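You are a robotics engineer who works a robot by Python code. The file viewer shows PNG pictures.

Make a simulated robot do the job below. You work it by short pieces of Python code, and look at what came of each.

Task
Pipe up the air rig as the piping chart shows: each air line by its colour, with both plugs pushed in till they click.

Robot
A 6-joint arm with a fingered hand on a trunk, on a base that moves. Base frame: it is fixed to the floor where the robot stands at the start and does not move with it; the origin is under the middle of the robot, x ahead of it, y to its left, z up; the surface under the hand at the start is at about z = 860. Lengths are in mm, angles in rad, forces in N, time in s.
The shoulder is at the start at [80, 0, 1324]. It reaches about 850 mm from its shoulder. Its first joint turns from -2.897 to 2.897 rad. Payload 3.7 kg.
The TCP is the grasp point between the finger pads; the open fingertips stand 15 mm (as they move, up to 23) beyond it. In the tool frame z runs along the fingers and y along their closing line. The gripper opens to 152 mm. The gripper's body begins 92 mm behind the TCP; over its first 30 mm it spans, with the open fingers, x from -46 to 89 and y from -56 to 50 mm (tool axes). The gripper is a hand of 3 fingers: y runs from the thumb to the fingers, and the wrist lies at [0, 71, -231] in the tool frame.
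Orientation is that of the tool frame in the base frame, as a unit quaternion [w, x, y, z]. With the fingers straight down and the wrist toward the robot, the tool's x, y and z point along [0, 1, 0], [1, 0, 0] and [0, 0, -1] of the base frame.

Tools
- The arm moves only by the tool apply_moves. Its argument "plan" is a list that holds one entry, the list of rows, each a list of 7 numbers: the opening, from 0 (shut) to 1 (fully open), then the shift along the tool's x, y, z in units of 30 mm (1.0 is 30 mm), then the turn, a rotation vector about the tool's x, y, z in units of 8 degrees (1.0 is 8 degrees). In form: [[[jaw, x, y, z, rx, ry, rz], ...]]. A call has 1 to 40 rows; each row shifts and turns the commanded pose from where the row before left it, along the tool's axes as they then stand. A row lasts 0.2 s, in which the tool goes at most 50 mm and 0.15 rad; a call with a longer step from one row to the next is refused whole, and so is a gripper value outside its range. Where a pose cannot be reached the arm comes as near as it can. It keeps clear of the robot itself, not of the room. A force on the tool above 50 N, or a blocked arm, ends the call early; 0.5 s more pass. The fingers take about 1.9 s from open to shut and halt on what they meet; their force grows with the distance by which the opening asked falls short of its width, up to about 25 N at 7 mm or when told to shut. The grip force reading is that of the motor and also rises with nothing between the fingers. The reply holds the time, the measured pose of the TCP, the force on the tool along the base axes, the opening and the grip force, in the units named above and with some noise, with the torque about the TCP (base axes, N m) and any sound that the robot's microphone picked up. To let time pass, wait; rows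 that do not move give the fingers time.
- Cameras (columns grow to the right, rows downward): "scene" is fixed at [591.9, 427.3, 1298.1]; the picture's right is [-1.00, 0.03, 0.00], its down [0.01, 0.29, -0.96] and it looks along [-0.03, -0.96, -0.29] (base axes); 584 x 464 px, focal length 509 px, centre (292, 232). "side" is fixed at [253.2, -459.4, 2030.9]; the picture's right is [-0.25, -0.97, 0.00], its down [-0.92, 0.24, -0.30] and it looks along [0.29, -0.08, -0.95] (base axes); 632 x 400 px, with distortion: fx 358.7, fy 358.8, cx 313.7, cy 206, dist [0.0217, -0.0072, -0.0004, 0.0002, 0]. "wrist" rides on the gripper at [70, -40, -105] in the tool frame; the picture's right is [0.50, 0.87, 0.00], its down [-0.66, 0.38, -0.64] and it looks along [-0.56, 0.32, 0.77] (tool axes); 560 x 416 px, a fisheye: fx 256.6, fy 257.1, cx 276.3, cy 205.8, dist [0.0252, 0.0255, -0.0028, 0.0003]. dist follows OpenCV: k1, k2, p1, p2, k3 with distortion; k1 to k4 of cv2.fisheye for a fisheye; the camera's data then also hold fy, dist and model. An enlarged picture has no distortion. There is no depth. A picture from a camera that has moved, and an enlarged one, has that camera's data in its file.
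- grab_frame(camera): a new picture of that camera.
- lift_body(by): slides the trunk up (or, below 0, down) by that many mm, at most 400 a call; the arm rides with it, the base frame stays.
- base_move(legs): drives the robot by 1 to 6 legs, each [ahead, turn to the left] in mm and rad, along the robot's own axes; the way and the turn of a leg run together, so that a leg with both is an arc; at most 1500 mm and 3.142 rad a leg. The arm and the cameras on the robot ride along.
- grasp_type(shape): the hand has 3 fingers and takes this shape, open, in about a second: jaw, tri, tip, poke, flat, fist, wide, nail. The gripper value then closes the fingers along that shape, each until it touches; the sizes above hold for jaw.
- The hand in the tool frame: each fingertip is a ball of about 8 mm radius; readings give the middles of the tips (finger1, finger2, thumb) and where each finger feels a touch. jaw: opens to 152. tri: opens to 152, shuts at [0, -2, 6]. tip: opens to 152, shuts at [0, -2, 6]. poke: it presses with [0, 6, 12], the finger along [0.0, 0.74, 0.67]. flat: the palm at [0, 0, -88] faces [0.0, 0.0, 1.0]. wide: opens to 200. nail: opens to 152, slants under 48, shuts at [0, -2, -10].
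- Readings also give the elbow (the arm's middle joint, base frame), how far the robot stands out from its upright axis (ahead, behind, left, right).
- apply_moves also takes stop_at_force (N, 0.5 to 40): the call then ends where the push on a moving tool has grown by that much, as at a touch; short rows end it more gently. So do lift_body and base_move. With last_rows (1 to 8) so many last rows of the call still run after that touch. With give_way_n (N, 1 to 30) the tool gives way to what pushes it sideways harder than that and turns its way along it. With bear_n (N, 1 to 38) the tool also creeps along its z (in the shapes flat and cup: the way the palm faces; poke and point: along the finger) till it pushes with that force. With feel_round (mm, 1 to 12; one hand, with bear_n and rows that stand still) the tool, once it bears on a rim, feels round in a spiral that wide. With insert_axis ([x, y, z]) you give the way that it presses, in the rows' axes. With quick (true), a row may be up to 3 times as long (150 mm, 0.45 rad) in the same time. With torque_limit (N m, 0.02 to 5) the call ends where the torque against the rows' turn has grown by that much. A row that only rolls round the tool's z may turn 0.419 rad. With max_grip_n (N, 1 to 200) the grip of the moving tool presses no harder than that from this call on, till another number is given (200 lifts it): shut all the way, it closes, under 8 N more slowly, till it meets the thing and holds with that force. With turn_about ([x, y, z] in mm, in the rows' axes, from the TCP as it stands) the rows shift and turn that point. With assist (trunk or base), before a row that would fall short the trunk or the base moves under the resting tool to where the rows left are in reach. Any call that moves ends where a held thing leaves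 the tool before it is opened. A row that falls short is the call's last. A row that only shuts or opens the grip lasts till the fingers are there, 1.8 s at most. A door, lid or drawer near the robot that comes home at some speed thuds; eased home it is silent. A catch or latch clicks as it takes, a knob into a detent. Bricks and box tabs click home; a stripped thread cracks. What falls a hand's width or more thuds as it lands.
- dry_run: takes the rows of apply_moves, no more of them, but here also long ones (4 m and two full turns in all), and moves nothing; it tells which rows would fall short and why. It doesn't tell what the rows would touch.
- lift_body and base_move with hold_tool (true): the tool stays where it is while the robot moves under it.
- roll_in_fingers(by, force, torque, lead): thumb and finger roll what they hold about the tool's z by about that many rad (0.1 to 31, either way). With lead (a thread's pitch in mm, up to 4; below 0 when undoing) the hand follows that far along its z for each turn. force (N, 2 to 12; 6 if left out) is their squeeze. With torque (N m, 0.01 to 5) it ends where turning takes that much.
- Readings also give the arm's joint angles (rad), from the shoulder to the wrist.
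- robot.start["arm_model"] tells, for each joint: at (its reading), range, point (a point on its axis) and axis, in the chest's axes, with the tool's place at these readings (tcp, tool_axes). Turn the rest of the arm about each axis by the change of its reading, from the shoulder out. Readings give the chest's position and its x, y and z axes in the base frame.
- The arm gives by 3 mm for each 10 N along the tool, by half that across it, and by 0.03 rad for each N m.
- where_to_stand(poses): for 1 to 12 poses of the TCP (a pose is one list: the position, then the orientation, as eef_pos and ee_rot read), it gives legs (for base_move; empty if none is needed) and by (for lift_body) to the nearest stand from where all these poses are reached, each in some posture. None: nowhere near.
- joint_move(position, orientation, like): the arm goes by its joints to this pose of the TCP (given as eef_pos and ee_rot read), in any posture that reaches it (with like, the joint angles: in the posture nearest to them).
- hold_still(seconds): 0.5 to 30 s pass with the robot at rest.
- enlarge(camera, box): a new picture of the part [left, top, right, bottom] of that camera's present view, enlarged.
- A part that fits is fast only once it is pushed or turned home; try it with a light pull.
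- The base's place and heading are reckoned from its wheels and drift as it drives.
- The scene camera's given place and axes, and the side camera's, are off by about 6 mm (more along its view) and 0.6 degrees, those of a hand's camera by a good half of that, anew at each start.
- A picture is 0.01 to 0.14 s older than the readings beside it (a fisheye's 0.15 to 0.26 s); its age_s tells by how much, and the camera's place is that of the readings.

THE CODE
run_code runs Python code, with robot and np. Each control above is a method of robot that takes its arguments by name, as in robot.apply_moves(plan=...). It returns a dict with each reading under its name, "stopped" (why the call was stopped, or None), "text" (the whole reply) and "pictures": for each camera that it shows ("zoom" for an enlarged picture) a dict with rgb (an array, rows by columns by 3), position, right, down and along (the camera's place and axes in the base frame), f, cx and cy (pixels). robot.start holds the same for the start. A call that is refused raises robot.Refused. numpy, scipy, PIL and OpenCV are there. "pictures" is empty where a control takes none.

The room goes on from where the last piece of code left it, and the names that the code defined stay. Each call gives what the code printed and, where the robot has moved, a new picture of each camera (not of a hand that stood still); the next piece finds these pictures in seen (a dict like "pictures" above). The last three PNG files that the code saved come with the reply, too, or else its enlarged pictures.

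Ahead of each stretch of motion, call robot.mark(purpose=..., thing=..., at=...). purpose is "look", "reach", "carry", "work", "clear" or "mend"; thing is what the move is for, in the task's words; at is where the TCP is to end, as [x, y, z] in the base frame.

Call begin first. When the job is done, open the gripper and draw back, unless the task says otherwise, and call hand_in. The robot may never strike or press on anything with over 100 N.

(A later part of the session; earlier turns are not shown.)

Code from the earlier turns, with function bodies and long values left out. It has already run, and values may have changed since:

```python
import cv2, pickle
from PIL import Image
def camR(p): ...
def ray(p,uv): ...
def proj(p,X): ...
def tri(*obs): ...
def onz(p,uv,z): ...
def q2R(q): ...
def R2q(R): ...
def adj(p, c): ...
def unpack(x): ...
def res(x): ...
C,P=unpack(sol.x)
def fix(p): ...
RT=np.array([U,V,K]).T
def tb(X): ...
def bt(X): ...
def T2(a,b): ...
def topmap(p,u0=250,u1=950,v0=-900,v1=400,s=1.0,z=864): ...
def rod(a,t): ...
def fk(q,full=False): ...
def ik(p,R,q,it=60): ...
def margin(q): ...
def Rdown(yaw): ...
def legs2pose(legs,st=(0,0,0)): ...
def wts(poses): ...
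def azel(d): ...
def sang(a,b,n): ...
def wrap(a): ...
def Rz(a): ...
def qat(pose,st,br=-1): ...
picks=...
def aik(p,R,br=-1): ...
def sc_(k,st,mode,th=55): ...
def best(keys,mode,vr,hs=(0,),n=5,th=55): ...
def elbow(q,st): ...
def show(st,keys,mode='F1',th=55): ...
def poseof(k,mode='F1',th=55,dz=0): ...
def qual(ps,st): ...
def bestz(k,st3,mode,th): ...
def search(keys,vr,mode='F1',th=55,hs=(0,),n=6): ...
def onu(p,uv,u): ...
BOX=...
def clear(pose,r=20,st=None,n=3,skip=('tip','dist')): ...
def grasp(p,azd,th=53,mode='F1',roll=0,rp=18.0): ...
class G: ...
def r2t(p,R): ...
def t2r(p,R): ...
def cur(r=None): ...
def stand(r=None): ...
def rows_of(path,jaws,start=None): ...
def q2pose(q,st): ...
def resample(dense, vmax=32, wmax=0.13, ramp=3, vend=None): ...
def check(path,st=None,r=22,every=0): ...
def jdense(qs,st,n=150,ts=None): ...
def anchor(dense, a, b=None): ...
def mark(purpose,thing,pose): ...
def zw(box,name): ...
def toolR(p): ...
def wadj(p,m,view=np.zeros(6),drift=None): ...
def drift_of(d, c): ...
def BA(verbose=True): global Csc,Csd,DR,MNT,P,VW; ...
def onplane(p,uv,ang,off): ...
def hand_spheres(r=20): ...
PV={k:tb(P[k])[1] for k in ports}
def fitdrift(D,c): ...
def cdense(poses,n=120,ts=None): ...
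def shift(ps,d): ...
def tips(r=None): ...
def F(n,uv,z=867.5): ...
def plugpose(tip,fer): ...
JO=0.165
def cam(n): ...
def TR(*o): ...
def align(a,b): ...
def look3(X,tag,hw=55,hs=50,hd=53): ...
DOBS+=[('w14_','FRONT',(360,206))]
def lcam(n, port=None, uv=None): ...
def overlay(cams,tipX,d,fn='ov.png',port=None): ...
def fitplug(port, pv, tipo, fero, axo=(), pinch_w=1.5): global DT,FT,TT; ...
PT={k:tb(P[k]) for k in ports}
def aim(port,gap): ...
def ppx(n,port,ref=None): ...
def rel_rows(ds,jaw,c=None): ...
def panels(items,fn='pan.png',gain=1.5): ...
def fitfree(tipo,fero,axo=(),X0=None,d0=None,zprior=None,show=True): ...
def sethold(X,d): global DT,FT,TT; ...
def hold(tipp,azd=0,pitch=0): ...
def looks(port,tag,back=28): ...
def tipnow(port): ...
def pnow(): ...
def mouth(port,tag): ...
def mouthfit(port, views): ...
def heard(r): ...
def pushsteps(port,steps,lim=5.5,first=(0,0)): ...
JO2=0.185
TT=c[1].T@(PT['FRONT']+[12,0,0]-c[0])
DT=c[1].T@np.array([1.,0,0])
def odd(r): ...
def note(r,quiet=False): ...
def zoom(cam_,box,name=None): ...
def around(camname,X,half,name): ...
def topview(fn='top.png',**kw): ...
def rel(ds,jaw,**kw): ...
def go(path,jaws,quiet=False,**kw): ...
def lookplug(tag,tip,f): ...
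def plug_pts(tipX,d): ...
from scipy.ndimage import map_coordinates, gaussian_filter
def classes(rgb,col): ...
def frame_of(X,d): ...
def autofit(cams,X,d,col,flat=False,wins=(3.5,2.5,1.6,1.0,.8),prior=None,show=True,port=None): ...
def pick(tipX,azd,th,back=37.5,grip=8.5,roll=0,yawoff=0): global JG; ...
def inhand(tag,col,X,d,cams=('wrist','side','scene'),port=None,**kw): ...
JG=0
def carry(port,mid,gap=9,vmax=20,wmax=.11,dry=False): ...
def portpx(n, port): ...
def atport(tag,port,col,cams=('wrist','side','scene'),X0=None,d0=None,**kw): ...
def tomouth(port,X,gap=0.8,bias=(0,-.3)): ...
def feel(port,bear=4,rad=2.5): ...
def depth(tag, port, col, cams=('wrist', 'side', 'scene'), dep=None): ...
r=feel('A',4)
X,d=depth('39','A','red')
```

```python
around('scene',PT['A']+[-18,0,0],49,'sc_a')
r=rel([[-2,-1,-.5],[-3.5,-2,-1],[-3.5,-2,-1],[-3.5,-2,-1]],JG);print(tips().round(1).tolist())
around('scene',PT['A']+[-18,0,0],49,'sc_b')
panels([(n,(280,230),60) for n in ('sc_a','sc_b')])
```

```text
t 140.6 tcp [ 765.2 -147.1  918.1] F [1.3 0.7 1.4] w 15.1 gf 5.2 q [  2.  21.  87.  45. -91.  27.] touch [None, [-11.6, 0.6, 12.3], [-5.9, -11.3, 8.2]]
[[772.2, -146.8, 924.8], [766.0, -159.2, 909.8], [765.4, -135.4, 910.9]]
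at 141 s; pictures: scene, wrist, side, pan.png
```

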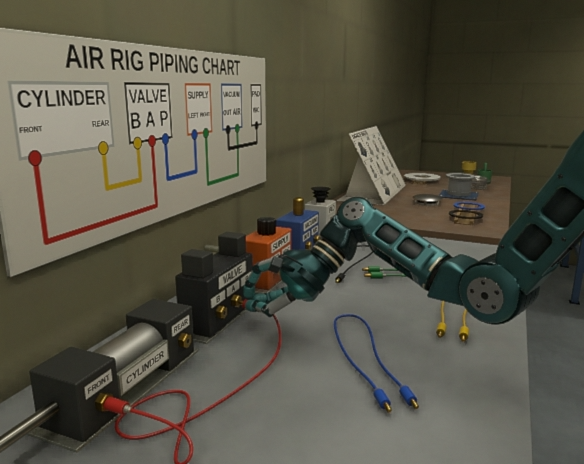

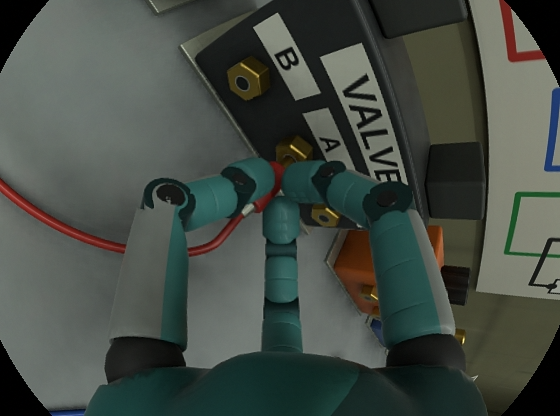

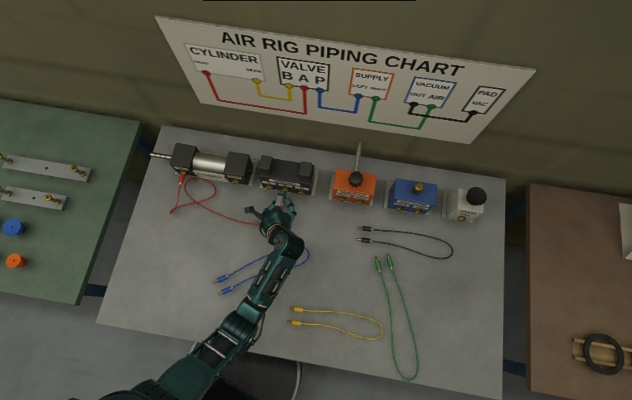

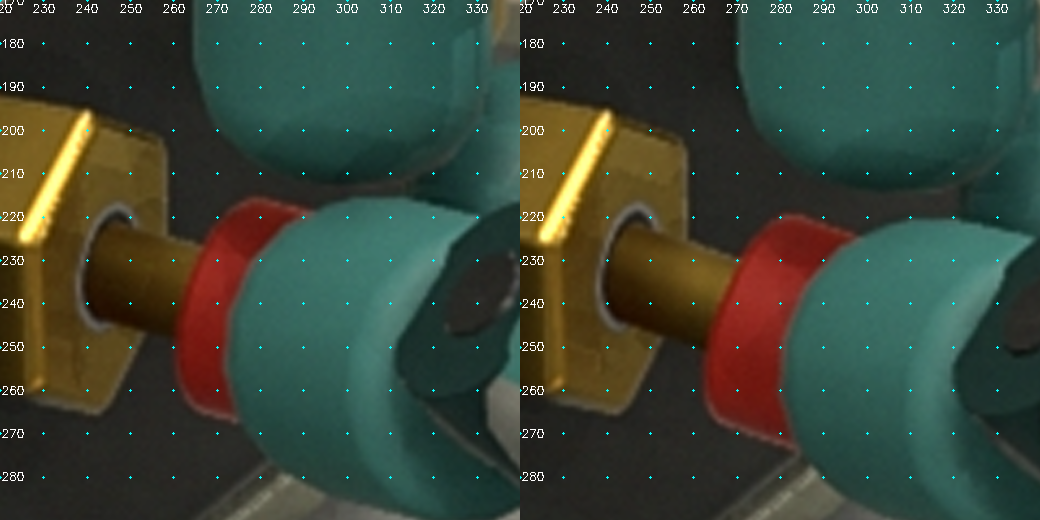

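```python
G.cmd=None;c=cur()
G2=grasp([763,PT['A'][1],895.5],0,64,rp=16)
path=[c,c]+resample(cdense([c,G2]),vmax=5,wmax=.04,ramp=1)+[G2]
r=go(path,JO2);print(tips().round(1).tolist())
cs={}
for c_,n,half in (('wrist','w40_',70),('side','sd_40',50),('scene','sc_40',49)): around(c_,PT['A']+[-22,0,0],half,n);cs[n]=cam(n)
uv,s,o=portpx('w40_','A');print(uv,s,o)
if s>.25: cs['w40_']=lcam('w40_','A',tuple(uv))
pr=lambda X,d:np.tile((X-d*(X[0]-PT['A'][0])/d[0]-PT['A'])[1:]/.4,4)
X,d=autofit(cs,PT['A']+[5,0,.5],np.array([.99,0,.14]),'red',port='A',prior=pr,wins=(5,3.5,2.5,1.6,1,.8))
```

```text
t 142.9 tcp [ 758.4 -147.2  904. ] F [-0.3  0.5  0.8] w 27.3 gf 0.2 q [  2.  17.  88.  47. -83.  20.] touch None
[[773.1, -147.1, 921.4], [759.5, -166.3, 891.9], [758.8, -127.5, 891.1]]
[330.6 219.7] 0.10781992402655576 [0.8 2.4]
fit tip [ 801.6 -146.   906.2] rel [6.1 0.9 1.1] yaw,pitch [ 8.  12.7] n [('w40_', 34), ('sd_40', 12), ('sc_40', 61)] med 0.3
at 143 s; pictures: scene, wrist, side, ov.png
```

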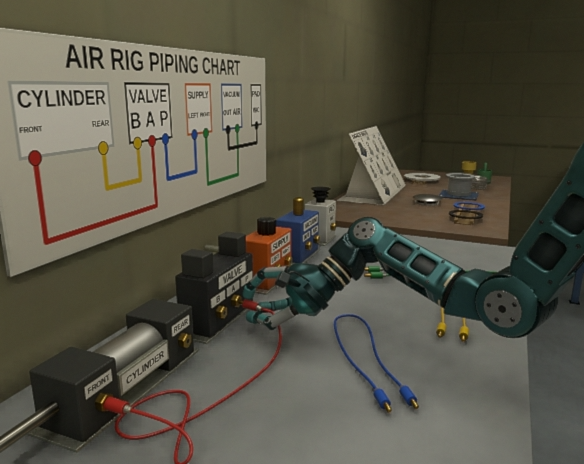

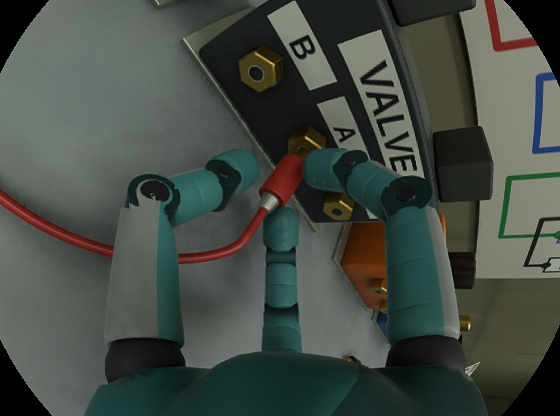

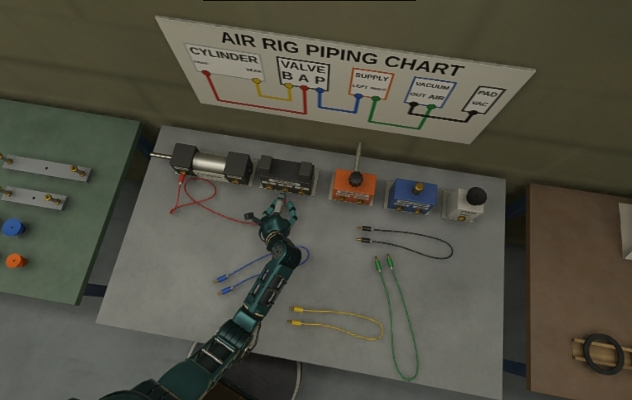

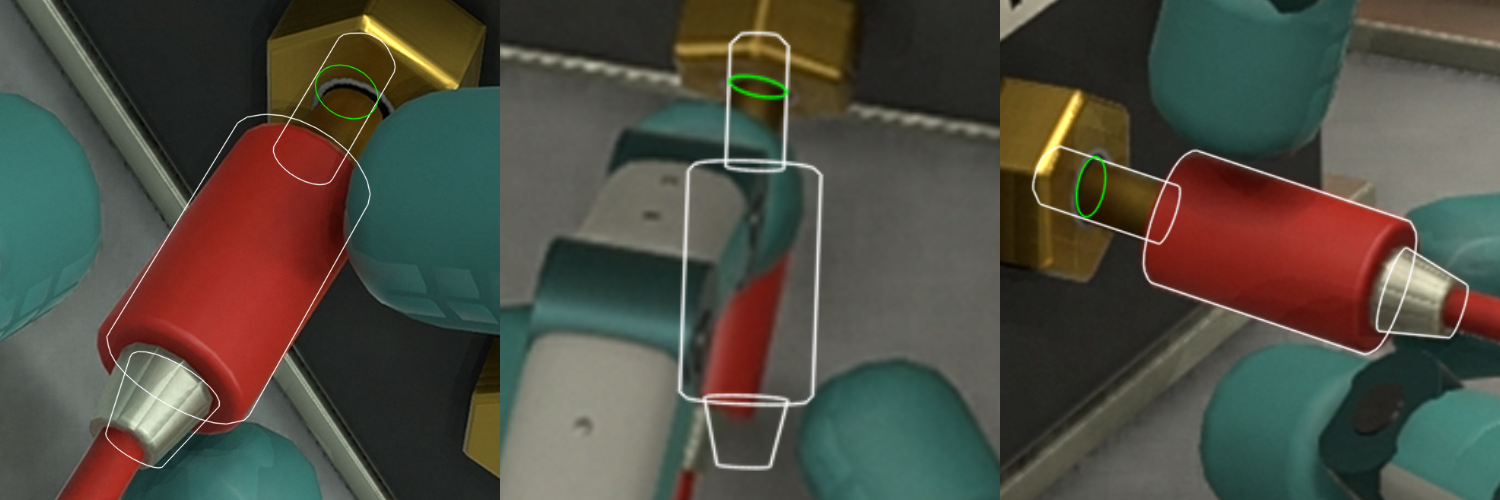

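```python
cs['w40_']=lcam('w40_','A',tuple(uv))
X,d=autofit(cs,PT['A']+[5,0,.5],np.array([.993,-.03,.11]),'red',port='A',prior=pr,wins=(3,2,1.4,1,.8))
def regrip_target(X,d,th=64,back=37.5,below=5.5):
    pm=tips()[1:].mean(0);r_=np.linalg.norm(np.array(G.last['fingertips'])[1:,:2],axis=1).mean();t=np.radians(th)
    closed=pm+(r_-16.5)/2*np.array([np.cos(t),0,np.sin(t)])
    want=X-d*back-[0,0,below];print('closed would be',closed,'want',want);return want-closed
dd=regrip_target(X,d)
```

```text
fit tip [ 800.4 -147.1  905.2] rel [ 4.8 -0.2  0.1] yaw,pitch [-1.7  6.8] n [('w40_', 50), ('sd_40', 36), ('sc_40', 58)] med 0.25
closed would be [ 760.4 -146.9  894.1] want [ 763.2 -145.9  895.2]
at 143 s; pictures: ov.png
```

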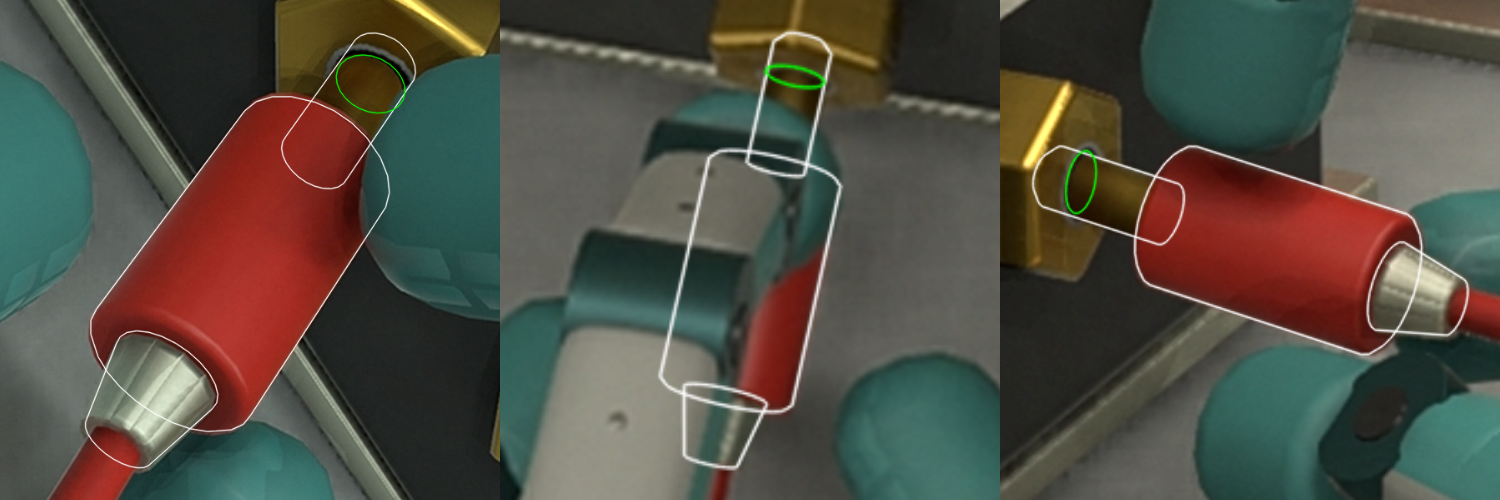

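```python
JG=0
r=rel([dd*.7,dd,dd,dd,dd],[JO2,JO2,0,0,0],max_grip_n=19);print(r['fingertips'],tips().round(1).tolist())
sethold(X,d)
pz=(X-d*37.5-PT['A'])
r=rel([[1,-pz[1]*.5,-pz[2]*.5],[3,-pz[1],-pz[2]],[6,-pz[1],-pz[2]],[9,-pz[1],-pz[2]],[9,-pz[1],-pz[2]],[9,-pz[1],-pz[2]]],0)
print(tips().round(1).tolist())
G.wshift=cs['w40_']['position']-cam('w40_')['position']
X,d=depth('41','A','red',dep=10)
```

```text
t 144.6 tcp [ 763.6 -145.5  907.4] F [-0.3  0.3  1.7] w 13.2 gf 18.9 q [  2.  17.  87.  47. -82.  20.] touch [[8.8, 5.8, 11.6], [-8.8, 4.0, 4.2], [-1.1, -8.8, 4.2]]
[[13.2, 7.3, 5.7], [-13.6, 7.0, 5.0], [0.0, -12.7, 6.3]] [[775.3, -145.2, 918.5], [764.4, -158.4, 897.8], [766.5, -134.6, 898.9]]
theta eff 57.3 pinch behind tip 35.5 pinch off axis [ 0.3 -0.5 -2.6]
t 145.8 tcp [ 768.9 -145.6  910.1] F [-4.   1.2  1.2] w 13.5 gf 19.4 q [  2.  18.  86.  47. -83.  21.] touch [[6.7, 5.5, 9.3], [-9.7, 4.8, 4.3], [0.0, -8.0, 3.8]]
[[780.3, -144.7, 919.9], [769.7, -158.5, 900.5], [770.7, -133.3, 902.6]]
fit tip [ 806.8 -148.2  904.4] rel [11.2 -1.4 -0.7] yaw,pitch [-2.2 -3.4] n [('w41_', 21), ('sd_41', 15), ('sc_41', 20)] med 0.37
at 146 s; pictures: scene, wrist, side, ov.png
```

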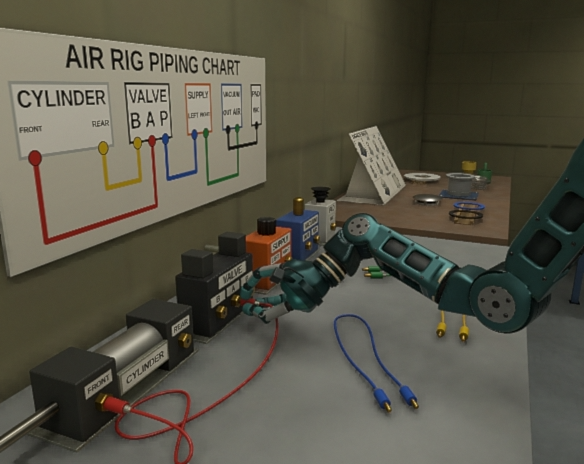

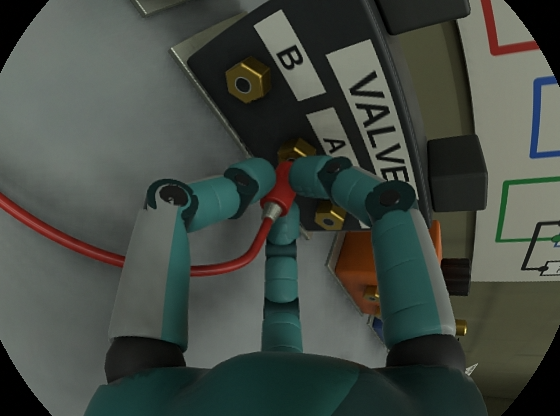

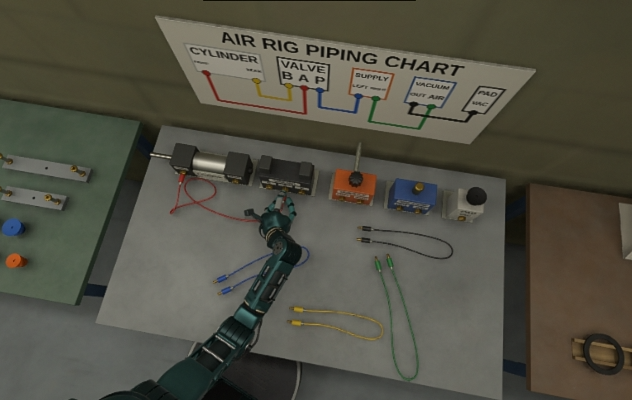

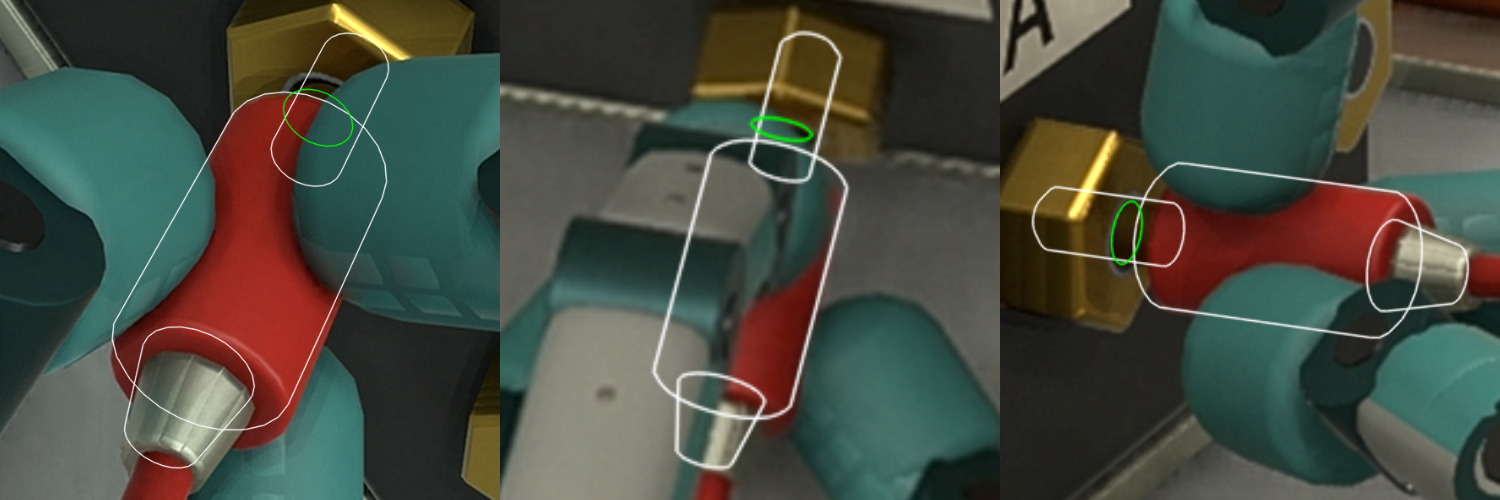

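```python
u0=cur()[0][0]
r=rel([[1,0,-2],[3,0,-3.5],[6,0,-4],[9,0,-4],[12,0,-4],[14,0,-4],[14,0,-4],[14,0,-4]],0);print('advance',cur()[0][0]-u0,tips().round(1).tolist())
def side_by(port,tag):
    around('scene',PT[port]+[-16,0,0],49,'sc_'+tag);around('wrist',PT[port]+[-16,0,0],70,'w%s_'%tag);around('side',PT[port]+[-16,0,0],50,'sd_'+tag)
    cs={n:cam(n) for n in ('w%s_'%tag,'sd_'+tag,'sc_'+tag)};n='w%s_'%tag;cs[n]=dict(cs[n]);cs[n]['position']=cs[n]['position']+G.wshift
    overlay(cs,PT[port]+[16,0,0],np.array([1.,0,0]))
side_by('A','42')
```

```text
t 147.5 tcp [ 776.6 -145.5  908.1] F [-16.9   1.7   5.4] w 14.5 gf 19.1 q [  1.  20.  83.  47. -81.  20.] touch [[10.0, 5.4, 11.0], [-8.8, 5.7, 3.9], [-1.2, -7.5, 3.6]]
  >> ['heard: snap']
advance 7.746278802609254 [[787.0, -146.1, 918.5], [777.5, -158.4, 898.5], [778.5, -133.2, 900.7]]
at 148 s; pictures: scene, wrist, side, ov.png
```

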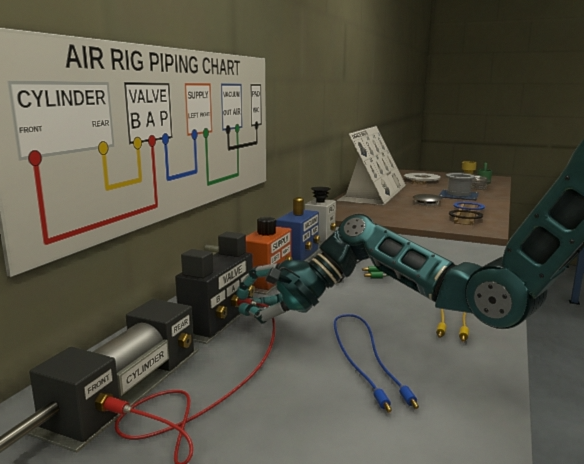

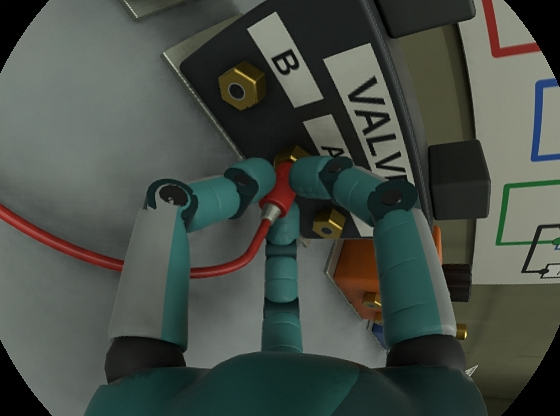

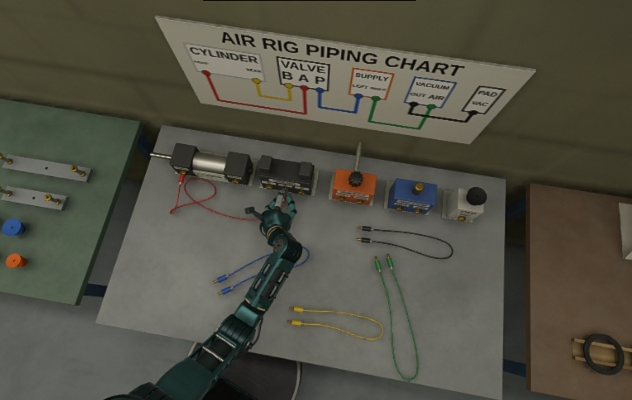

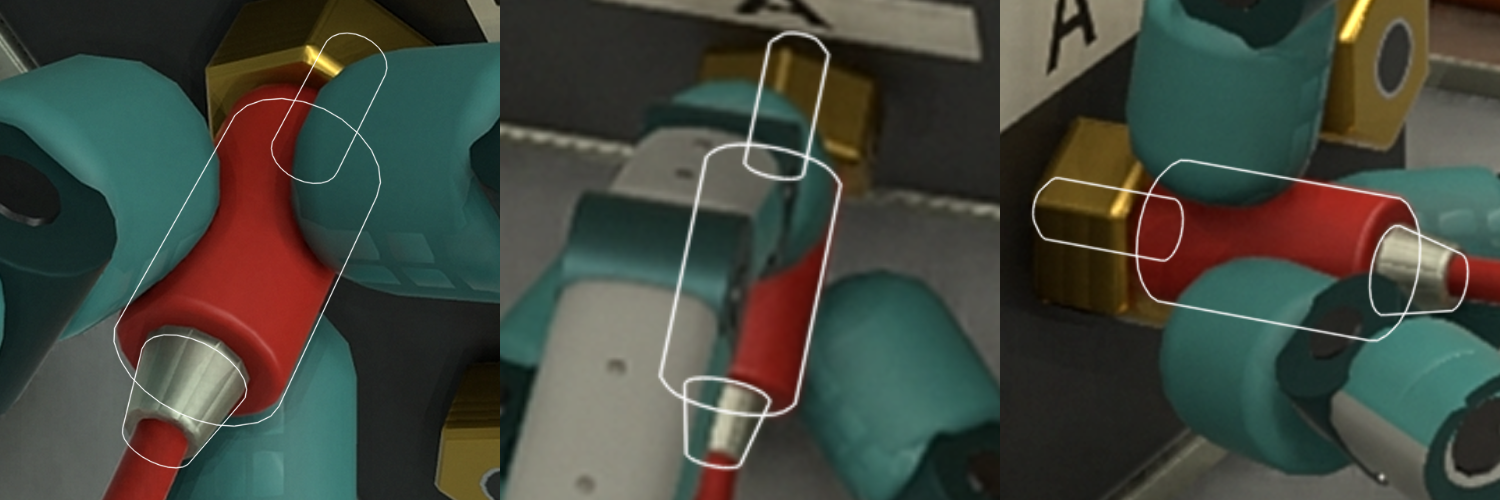

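```python
def pulltest(port,tag):
    Fu=-tb(G.last.get('mean force',G.last['force']))[0];back=Fu*.42+3.6
    r=rel([[-back*.45,0,.5],[-back*.85,0,1],[-back,0,1],[-back,0,1],[-back,0,1]],0);Fp=tb(r['mean force'])[0];print('pull',round(Fp,1))
    side_by(port,tag);return Fp
def release(port):
    mark('clear',G.thing+' plug in '+port,shift(cur(),[-35,0,25]))
    Fp=max(tb(G.last.get('mean force',G.last['force']))[0],0)
    rel([[Fp*.4,0,0]]*4,JO2);G.cmd=None
Fp=pulltest('A','43')
if Fp>5:
    release('A');c=cur()
    r=go(resample(cdense([c,shift(c,[-22,0,12]),shift(c,[-60,-10,60])]),vmax=22,ramp=2),JO2)
    side_by('A','44')
```

```text
t 148.8 tcp [ 775.5 -145.4  908. ] F [1.3 1.4 2.5] w 14.1 gf 19.0 q [  1.  19.  85.  47. -82.  20.] touch [[7.8, 6.3, 11.2], [-9.0, 4.3, 3.4], [0.6, -8.3, 4.7]]
pull 1.3
at 149 s; pictures: scene, wrist, side, ov.png
```

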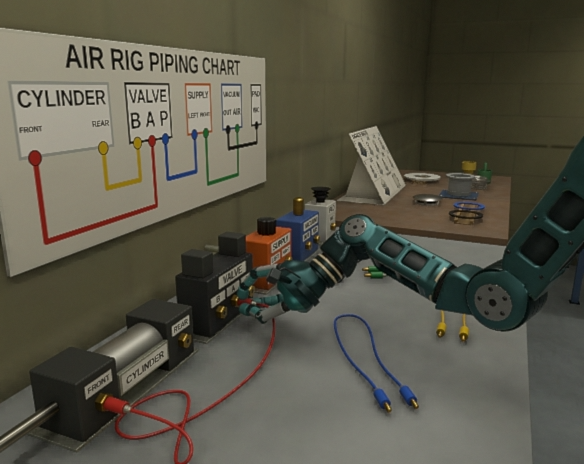

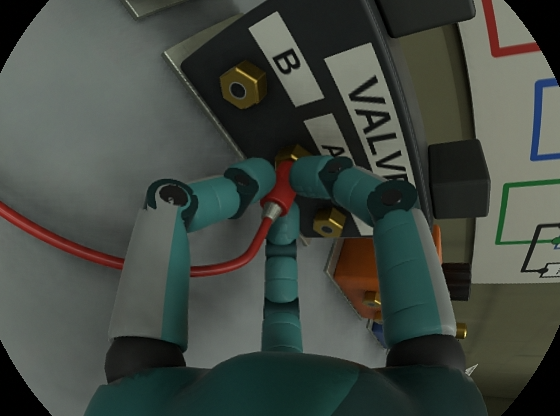

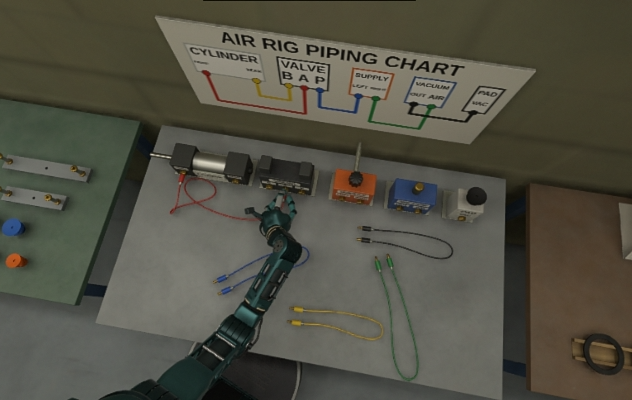

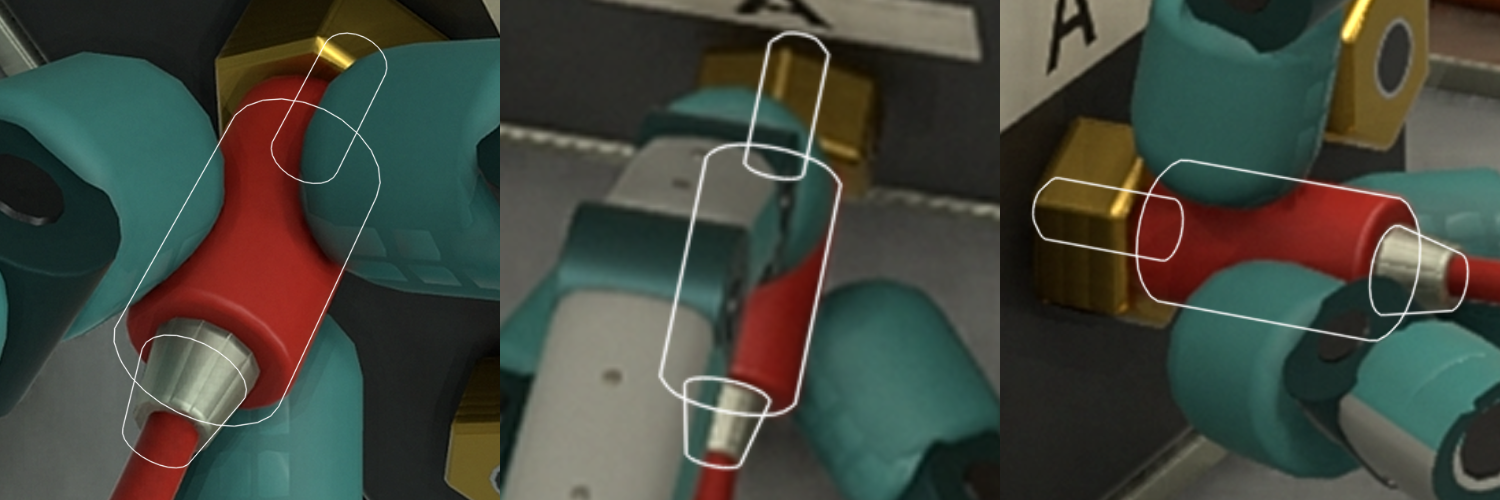

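```python
def pulltest(port,tag):
    Fu=-tb(G.last.get('mean force',G.last['force']))[0];back=(Fu+8)*.59
    r=rel([[-back*.45,0,.5],[-back*.85,0,1],[-back,0,1],[-back,0,1],[-back,0,1]],0);Fp=tb(r['mean force'])[0];print('pull',round(Fp,1));return Fp
def release(port):
    mark('clear',G.thing+' plug in '+port,shift(cur(),[-35,0,25]))
    Fp=max(tb(G.last.get('mean force',G.last['force']))[0],0)
    rel([[Fp*.45,0,0]]*5,JO2);G.cmd=None
def flush(port,tag,col='red'):
    around('scene',PT[port]+[-16,0,0],49,'sc_'+tag);around('side',PT[port]+[-16,0,0],50,'sd_'+tag)
    overlay({n:cam(n) for n in ('sd_'+tag,'sc_'+tag)},PT[port]+[16,0,0],np.array([1.,0,0]))
Fp=pulltest('A','43')
if Fp>5:
    release('A');c=cur()
    r=go(resample(cdense([c,shift(c,[-22,0,12]),shift(c,[-60,-10,60])]),vmax=22,ramp=2),JO2)
    flush('A','44')
    around('wrist',PT['A']+[0,0,0],110,'w44_')
    for k in ('B','P'): print(k,portpx('w44_',k))
```

```text
t 149.9 tcp [ 775.1 -145.5  908.2] F [8.  2.4 1.1] w 14.1 gf 18.5 q [  2.  19.  85.  47. -82.  20.] touch [[7.9, 5.2, 10.7], [-9.1, 5.2, 4.1], [0.1, -7.7, 3.9]]
pull 8.0
t 151.2 tcp [ 775.2 -147.8  909.2] F [0.2 0.4 0.3] w 28.3 gf 0.1 q [  2.  19.  85.  46. -82.  21.] touch None
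t 152.8 tcp [ 712.2 -155.9  968.2] F [ 0.4 -0.1 -0.6] w 28.7 gf 0.1 q [  7.  13. 107.  48. -97.  29.] touch None
B (array([225.3, 208.5]), np.float64(0.6145314662487268), array([1.8, 0.8]))
P (array([370.4, 435.3]), np.float64(0.4647693942923008), array([2.8, 1.2]))
at 153 s; pictures: scene, wrist, side, ov.png
```

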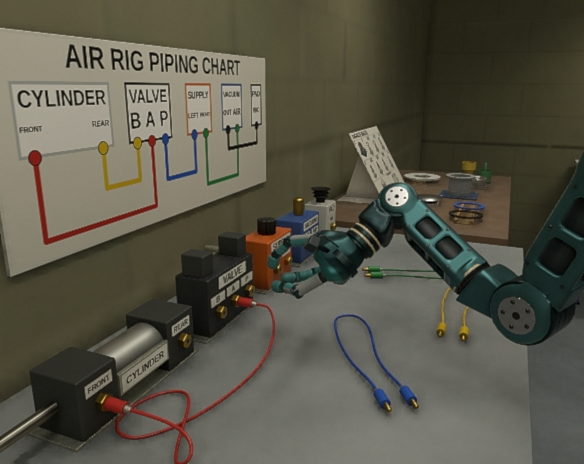

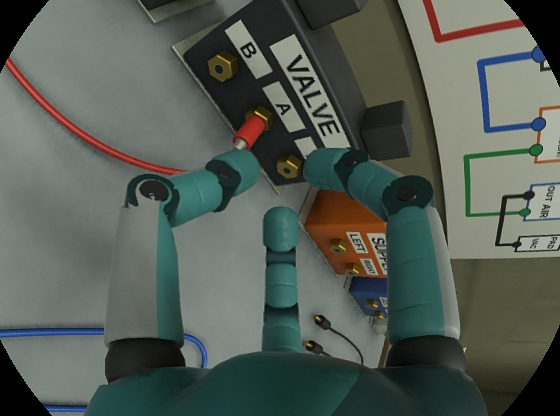

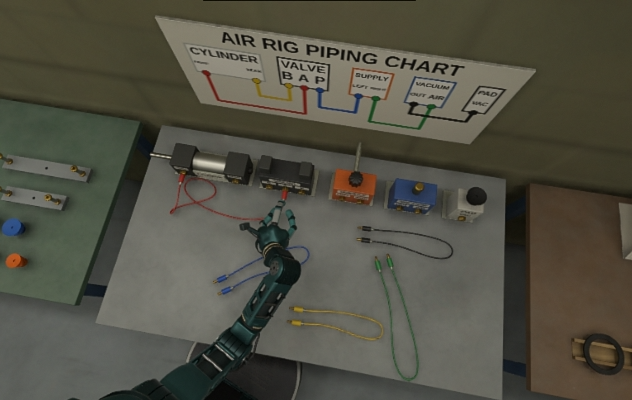

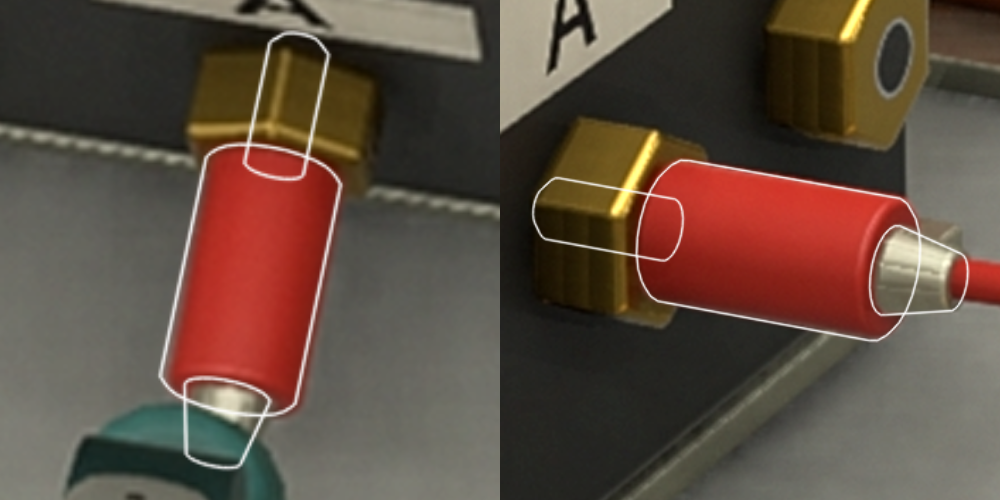

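```python
def tp(name,az,back=37.5):
    t=tb(P[name]);a=np.radians(az);return [t[0]-back*np.cos(a),t[1]-back*np.sin(a),869.3],az
picks.update({'blu1':tp('blue1tip',127),'blu2':tp('blue2tip',125),'yel1':tp('yel1tip',91),'yel2':tp('yel2tip',91),'blk1':tp('blk1tip',90),'blk2':tp('blk2tip',90),'gr1':tp('gr1tip',22),'gr2':tp('gr2tip',20)})
def qual(ps,st):
    q=qat(ps,st)
    if q is None: return -99
    return min(np.degrees(margin(q)),np.degrees(q[3])-17,-np.degrees(q[5])-12,np.degrees(q[1])+25)
ZS=list(range(1274,1481,17))
def needs(k,th=52):
    if k in picks: return [grasp(picks[k][0],picks[k][1],th,rp=16),grasp(np.array(picks[k][0])+[0,0,16],picks[k][1],th,rp=16)]
    return [grasp([750,PV[k],905],0,th,rp=16),grasp([780,PV[k],900],0,66,rp=16)]
ALL=['blu1','blu2','P','LEFT','yel1','yel2','REAR','B','blk1','blk2','VAC','OUT','gr1','gr2','RIGHT','AIR']
ND={k:needs(k) for k in ALL}
out=[]
for u in (240,270,295):
    for v in (-440,-470,-500,-520):
        for h in (0,-12,-24):
            M=np.array([[min(qual(ps,(u,v,h,z)) for ps in ND[k]) for z in ZS] for k in ALL]);out.append((M.max(1).min(),(u,v,h),M))
out.sort(key=lambda a:-a[0])
for m,s,M in out[:6]: print(round(m,1),s,dict(zip(ALL,[(int(M[i].max()),ZS[M[i].argmax()]) for i in range(len(ALL))])))
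m,s,M=out[0];print(ZS)
for i,k in enumerate(ALL): print('%6s'%k,' '.join('  .' if x<-20 else '%3d'%x for x in M[i]))
```

```text
2.8 (240, -520, 0) {'blu1': (6, 1342), 'blu2': (10, 1410), 'P': (37, 1308), 'LEFT': (25, 1291), 'yel1': (10, 1478), 'yel2': (4, 1478), 'REAR': (16, 1274), 'B': (42, 1274), 'blk1': (2, 1427), 'blk2': (3, 1461), 'VAC': (25, 1478), 'OUT': (22, 1478), 'gr1': (12, 1478), 'gr2': (5, 1478), 'RIGHT': (22, 1478), 'AIR': (25, 1478)}
1.7 (270, -500, -24) {'blu1': (6, 1342), 'blu2': (13, 1410), 'P': (36, 1308), 'LEFT': (22, 1308), 'yel1': (8, 1478), 'yel2': (3, 1478), 'REAR': (15, 1274), 'B': (41, 1274), 'blk1': (1, 1444), 'blk2': (4, 1478), 'VAC': (23, 1478), 'OUT': (18, 1478), 'gr1': (7, 1478), 'gr2': (1, 1478), 'RIGHT': (18, 1478), 'AIR': (21, 1478)}
1.1 (270, -520, 0) {'blu1': (6, 1359), 'blu2': (14, 1427), 'P': (34, 1291), 'LEFT': (20, 1308), 'yel1': (6, 1478), 'yel2': (1, 1478), 'REAR': (27, 1274), 'B': (43, 1291), 'blk1': (5, 1461), 'blk2': (2, 1478), 'VAC': (21, 1478), 'OUT': (17, 1478), 'gr1': (8, 1478), 'gr2': (1, 1478), 'RIGHT': (17, 1478), 'AIR': (21, 1478)}
0.7 (270, -520, -12) {'blu1': (7, 1342), 'blu2': (12, 1410), 'P': (36, 1308), 'LEFT': (21, 1308), 'yel1': (7, 1478), 'yel2': (3, 1478), 'REAR': (14, 1274), 'B': (41, 1274), 'blk1': (6, 1461), 'blk2': (3, 1478), 'VAC': (22, 1478), 'OUT': (17, 1478), 'gr1': (6, 1478), 'gr2': (0, 1478), 'RIGHT': (18, 1478), 'AIR': (20, 1478)}
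0.6 (270, -500, -12) {'blu1': (6, 1376), 'blu2': (15, 1427), 'P': (34, 1291), 'LEFT': (20, 1308), 'yel1': (6, 1478), 'yel2': (0, 1478), 'REAR': (28, 1274), 'B': (42, 1291), 'blk1': (0, 1444), 'blk2': (3, 1478), 'VAC': (21, 1478), 'OUT': (18, 1478), 'gr1': (8, 1478), 'gr2': (2, 1478), 'RIGHT': (17, 1478), 'AIR': (21, 1478)}
0.3 (270, -470, -24) {'blu1': (7, 1376), 'blu2': (12, 1427), 'P': (33, 1291), 'LEFT': (20, 1461), 'yel1': (5, 1478), 'yel2': (0, 1478), 'REAR': (33, 1274), 'B': (41, 1291), 'blk1': (2, 1444), 'blk2': (4, 1478), 'VAC': (22, 1478), 'OUT': (19, 1478), 'gr1': (11, 1478), 'gr2': (4, 1478), 'RIGHT': (17, 1478), 'AIR': (23, 1478)}
[1274, 1291, 1308, 1325, 1342, 1359, 1376, 1393, 1410, 1427, 1444, 1461, 1478]
  blu1  -7  -4  -1   1   6   .   .   .   .   .   .   .   .
  blu2 -11  -9  -7  -4  -1   1   4   8  10   .   .   .   .
     P  32  35  37  36  36  33  30  26  22  18  13   9   4
  LEFT  22  25  24  24  23  23  23  23  23  23  23  19  16
  yel1 -18 -16 -13 -11  -8  -5  -3   0   2   5   7   9  10
  yel2 -13 -11  -8  -5  -3   0   2   2   2   3   3   4   4
  REAR  16   6   .   .   .   .   .   .   .   .   .   .   .
     B  42  40  37  33  29  25  21  17  12   6   .   .   .
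  blk1   .   .   .   . -19 -15 -11  -7  -2   2   .   .   .
  blk2   .   .   .   .   .   . -18 -14 -10  -6  -1   3   .
   VAC  -4  -2   0   1   3   6   8  11  13  16  19  22  25
   OUT   8  11  13  16  19  20  20  20  20  20  21  21  22
   gr1 -14 -12  -9  -7  -4  -1   0   3   6   8  10  11  12
   gr2  -7  -4  -2   0   3   3   3   3   3   4   4   5   5
 RIGHT  19  21  21  20  20  20  19  19  20  20  21  21  22
   AIR   2   5   8  10  13  16  18  21  24  24  25  25  25
at 153 s; pictures: none, as the robot has not moved
```

```python
import inspect
print(picks);print(BOX);print(stand(),cur());print(G.dR,G.dt)
for k in ('reach_out','stands out','elbow'): print(k,G.last.get(k))
print([k for k in G.last.keys()])
print(G.last['text'])
topview(u0=250)
r=robot.grab_frame(camera='side');Image.fromarray(r['pictures']['side']['rgb']).resize((1264,800)).save('side.png')
r=robot.grab_frame(camera='scene');Image.fromarray(r['pictures']['scene']['rgb']).resize((1168,928)).save('scene.png')
print(DOBS if 'DOBS' in globals() else None)
```

```text
{'red1': ([735.5, -197, 868], -88), 'red2': ([695.5, -199, 868], -88), 'blu1': ([np.float64(491.33198735701757), np.float64(-6.468663850047701), 869.3], 127), 'blu2': ([np.float64(457.17625542942983), np.float64(-30.12017953735597), 869.3], 125), 'yel1': ([np.float64(434.10996146883025), np.float64(-266.95241433554526), 869.3], 91), 'yel2': ([np.float64(394.4641147165591), np.float64(-267.57083875459773), 869.3], 91), 'blk1': ([np.float64(724.7995818778353), np.float64(-441.90698891875553), 869.3], 90), 'blk2': ([np.float64(684.7692281519946), np.float64(-443.4979604510777), 869.3], 90), 'gr1': ([np.float64(619.083055034099), np.float64(-524.7874896856531), 869.3], 22), 'gr2': ([np.float64(603.352435483265), np.float64(-486.6814958552839), 869.3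], 20)}
{'capF': (809, 895, 168, 237, 860, 949), 'capR': (809, 895, -11, 58, 860, 949), 'barrel': (805, 890, 58, 168, 860, 945), 'valve': (809, 878, -229, -64, 860, 974), 'sol1': (820, 868, -110, -68, 860, 1013), 'sol2': (820, 868, -225, -183, 860, 1013), 'supply': (808, 880, -432, -302, 860, 983), 'knob': (820, 864, -389, -345, 860, 1008), 'vac': (809, 875, -619, -493, 860, 973), 'sil': (828, 854, -569, -543, 860, 1015), 'pad': (809, 875, -765, -686, 860, 972), 'cup': (812, 870, -754, -696, 860, 1016), 'table': (288, 987, -888, 348, 820, 860), 'wall': (990, 1100, -2000, 2000, 0, 2500), 'hexFRONT': (795, 809, np.float64(191.8181982724235), np.float64(213.8181982724235), 893, 918), 'hexREAR': (795, 809, np.float64(12.539649777622447), np.float64(34.539649777622444), 893, 918), 'hexB': (795, 809, np.float64(-102.77892810767854), np.float64(-80.77892810767854), 893, 918), 'hexA': (795, 809, np.float64(-157.4811920494808), np.float64(-135.4811920494808), 893, 918), 'hexP': (795, 809, np.float64(-212.34138588097878), np.float64(-190.34138588097878), 893, 918), 'hexLEFT': (795, 809, np.float64(-348.2174329744094), np.float64(-326.2174329744094), 893, 918), 'hexRIGHT': (795, 809, np.float64(-407.8847818904861), np.float64(-385.8847818904861), 893, 918), 'hexOUT': (795, 809, np.float64(-537.1778542293401), np.float64(-515.1778542293401), 893, 918), 'hexAIR': (795, 809, np.float64(-597.048907190565), np.float64(-575.048907190565), 893, 918), 'hexVAC': (795, 809, np.float64(-736.9423399769832), np.float64(-714.9423399769832), 893, 918)}
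(np.float64(130.24250457388095), np.float64(-26.824642691127348), np.float64(-20.39685885474582), np.float64(1323.6)) (array([ 712.2, -155.9,  968.2]), array([[ 0.4,  0.2,  0.9],
       [ 0.5, -0.9, -0. ],
       [ 0.8,  0.5, -0.4]]))
[[ 1.  0.  0.]
 [-0.  1.  0.]
 [ 0.  0.  1.]] [3.1 2.7 0. ]
reach_out None
stands out [619.0, 268.0, 304.0, 304.0]
elbow [232.0, -224.9, 998.3]
['stopped', 'text', 't', 'eef_pos', 'ee_rot', 'force', 'wrist_torque', 'grip_width', 'grip_force', 'shape', 'fingertips', 'joint angles', 'elbow', "joints allow a turn about the tool's z of", 'trunk travel left (down, up)', 'robot x, y, heading', 'stands out', 'chest position', 'chest axes', 'pictures']
t: 152.8
eef_pos: [580.3, -439.9, 968.2]
ee_rot: [0.243, 0.848, 0.041, 0.469]
force: [0.3, -0.2, -0.6]
wrist_torque: [0.0, 0.0, 0.02]
grip_width: 28.7
grip_force: 0.1
shape: jaw
fingertips: [[19.6, 10.4, 6.8], [-19.8, 10.9, 6.0], [0.5, -22.0, 6.2]]
joint angles: [0.119, 0.23, 0.0, 1.869, 0.843, -1.686, 0.513]
elbow: [232.0, -224.9, 998.3]
joints allow a turn about the tool's z of: [2.269, -3.665]
trunk travel left (down, up): [-684.0, 156.0]
robot x, y, heading: [104.0, -78.7, -0.781]
stands out: [619.0, 268.0, 304.0, 304.0]
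chest position: [104.3, -81.1, 1323.6]
chest axes: [[0.7084, -0.7058, 0.0], [0.7058, 0.7084, 0.0], [0.0, 0.0, 1.0]]
[('w2_ports', 'A', (196, 454)), ('w2_ports', 'P', (396.5, 415)), ('w2_red', 'red1tip', (356, 167)), ('w2_red', 'red2tip', (485, 336)), ('w2_red', 'red1fer', (122, 307)), ('w2_bg', 'blk1tip', (84, 198)), ('w2_bg', 'blk2tip', (146, 344)), ('w2_bg', 'gr1tip', (349, 318)), ('w2_bg', 'gr2tip', (313, 404)), ('w14_', 'FRONT', (360, 206))]
at 153 s; pictures: top.png, side.png, scene.png
```

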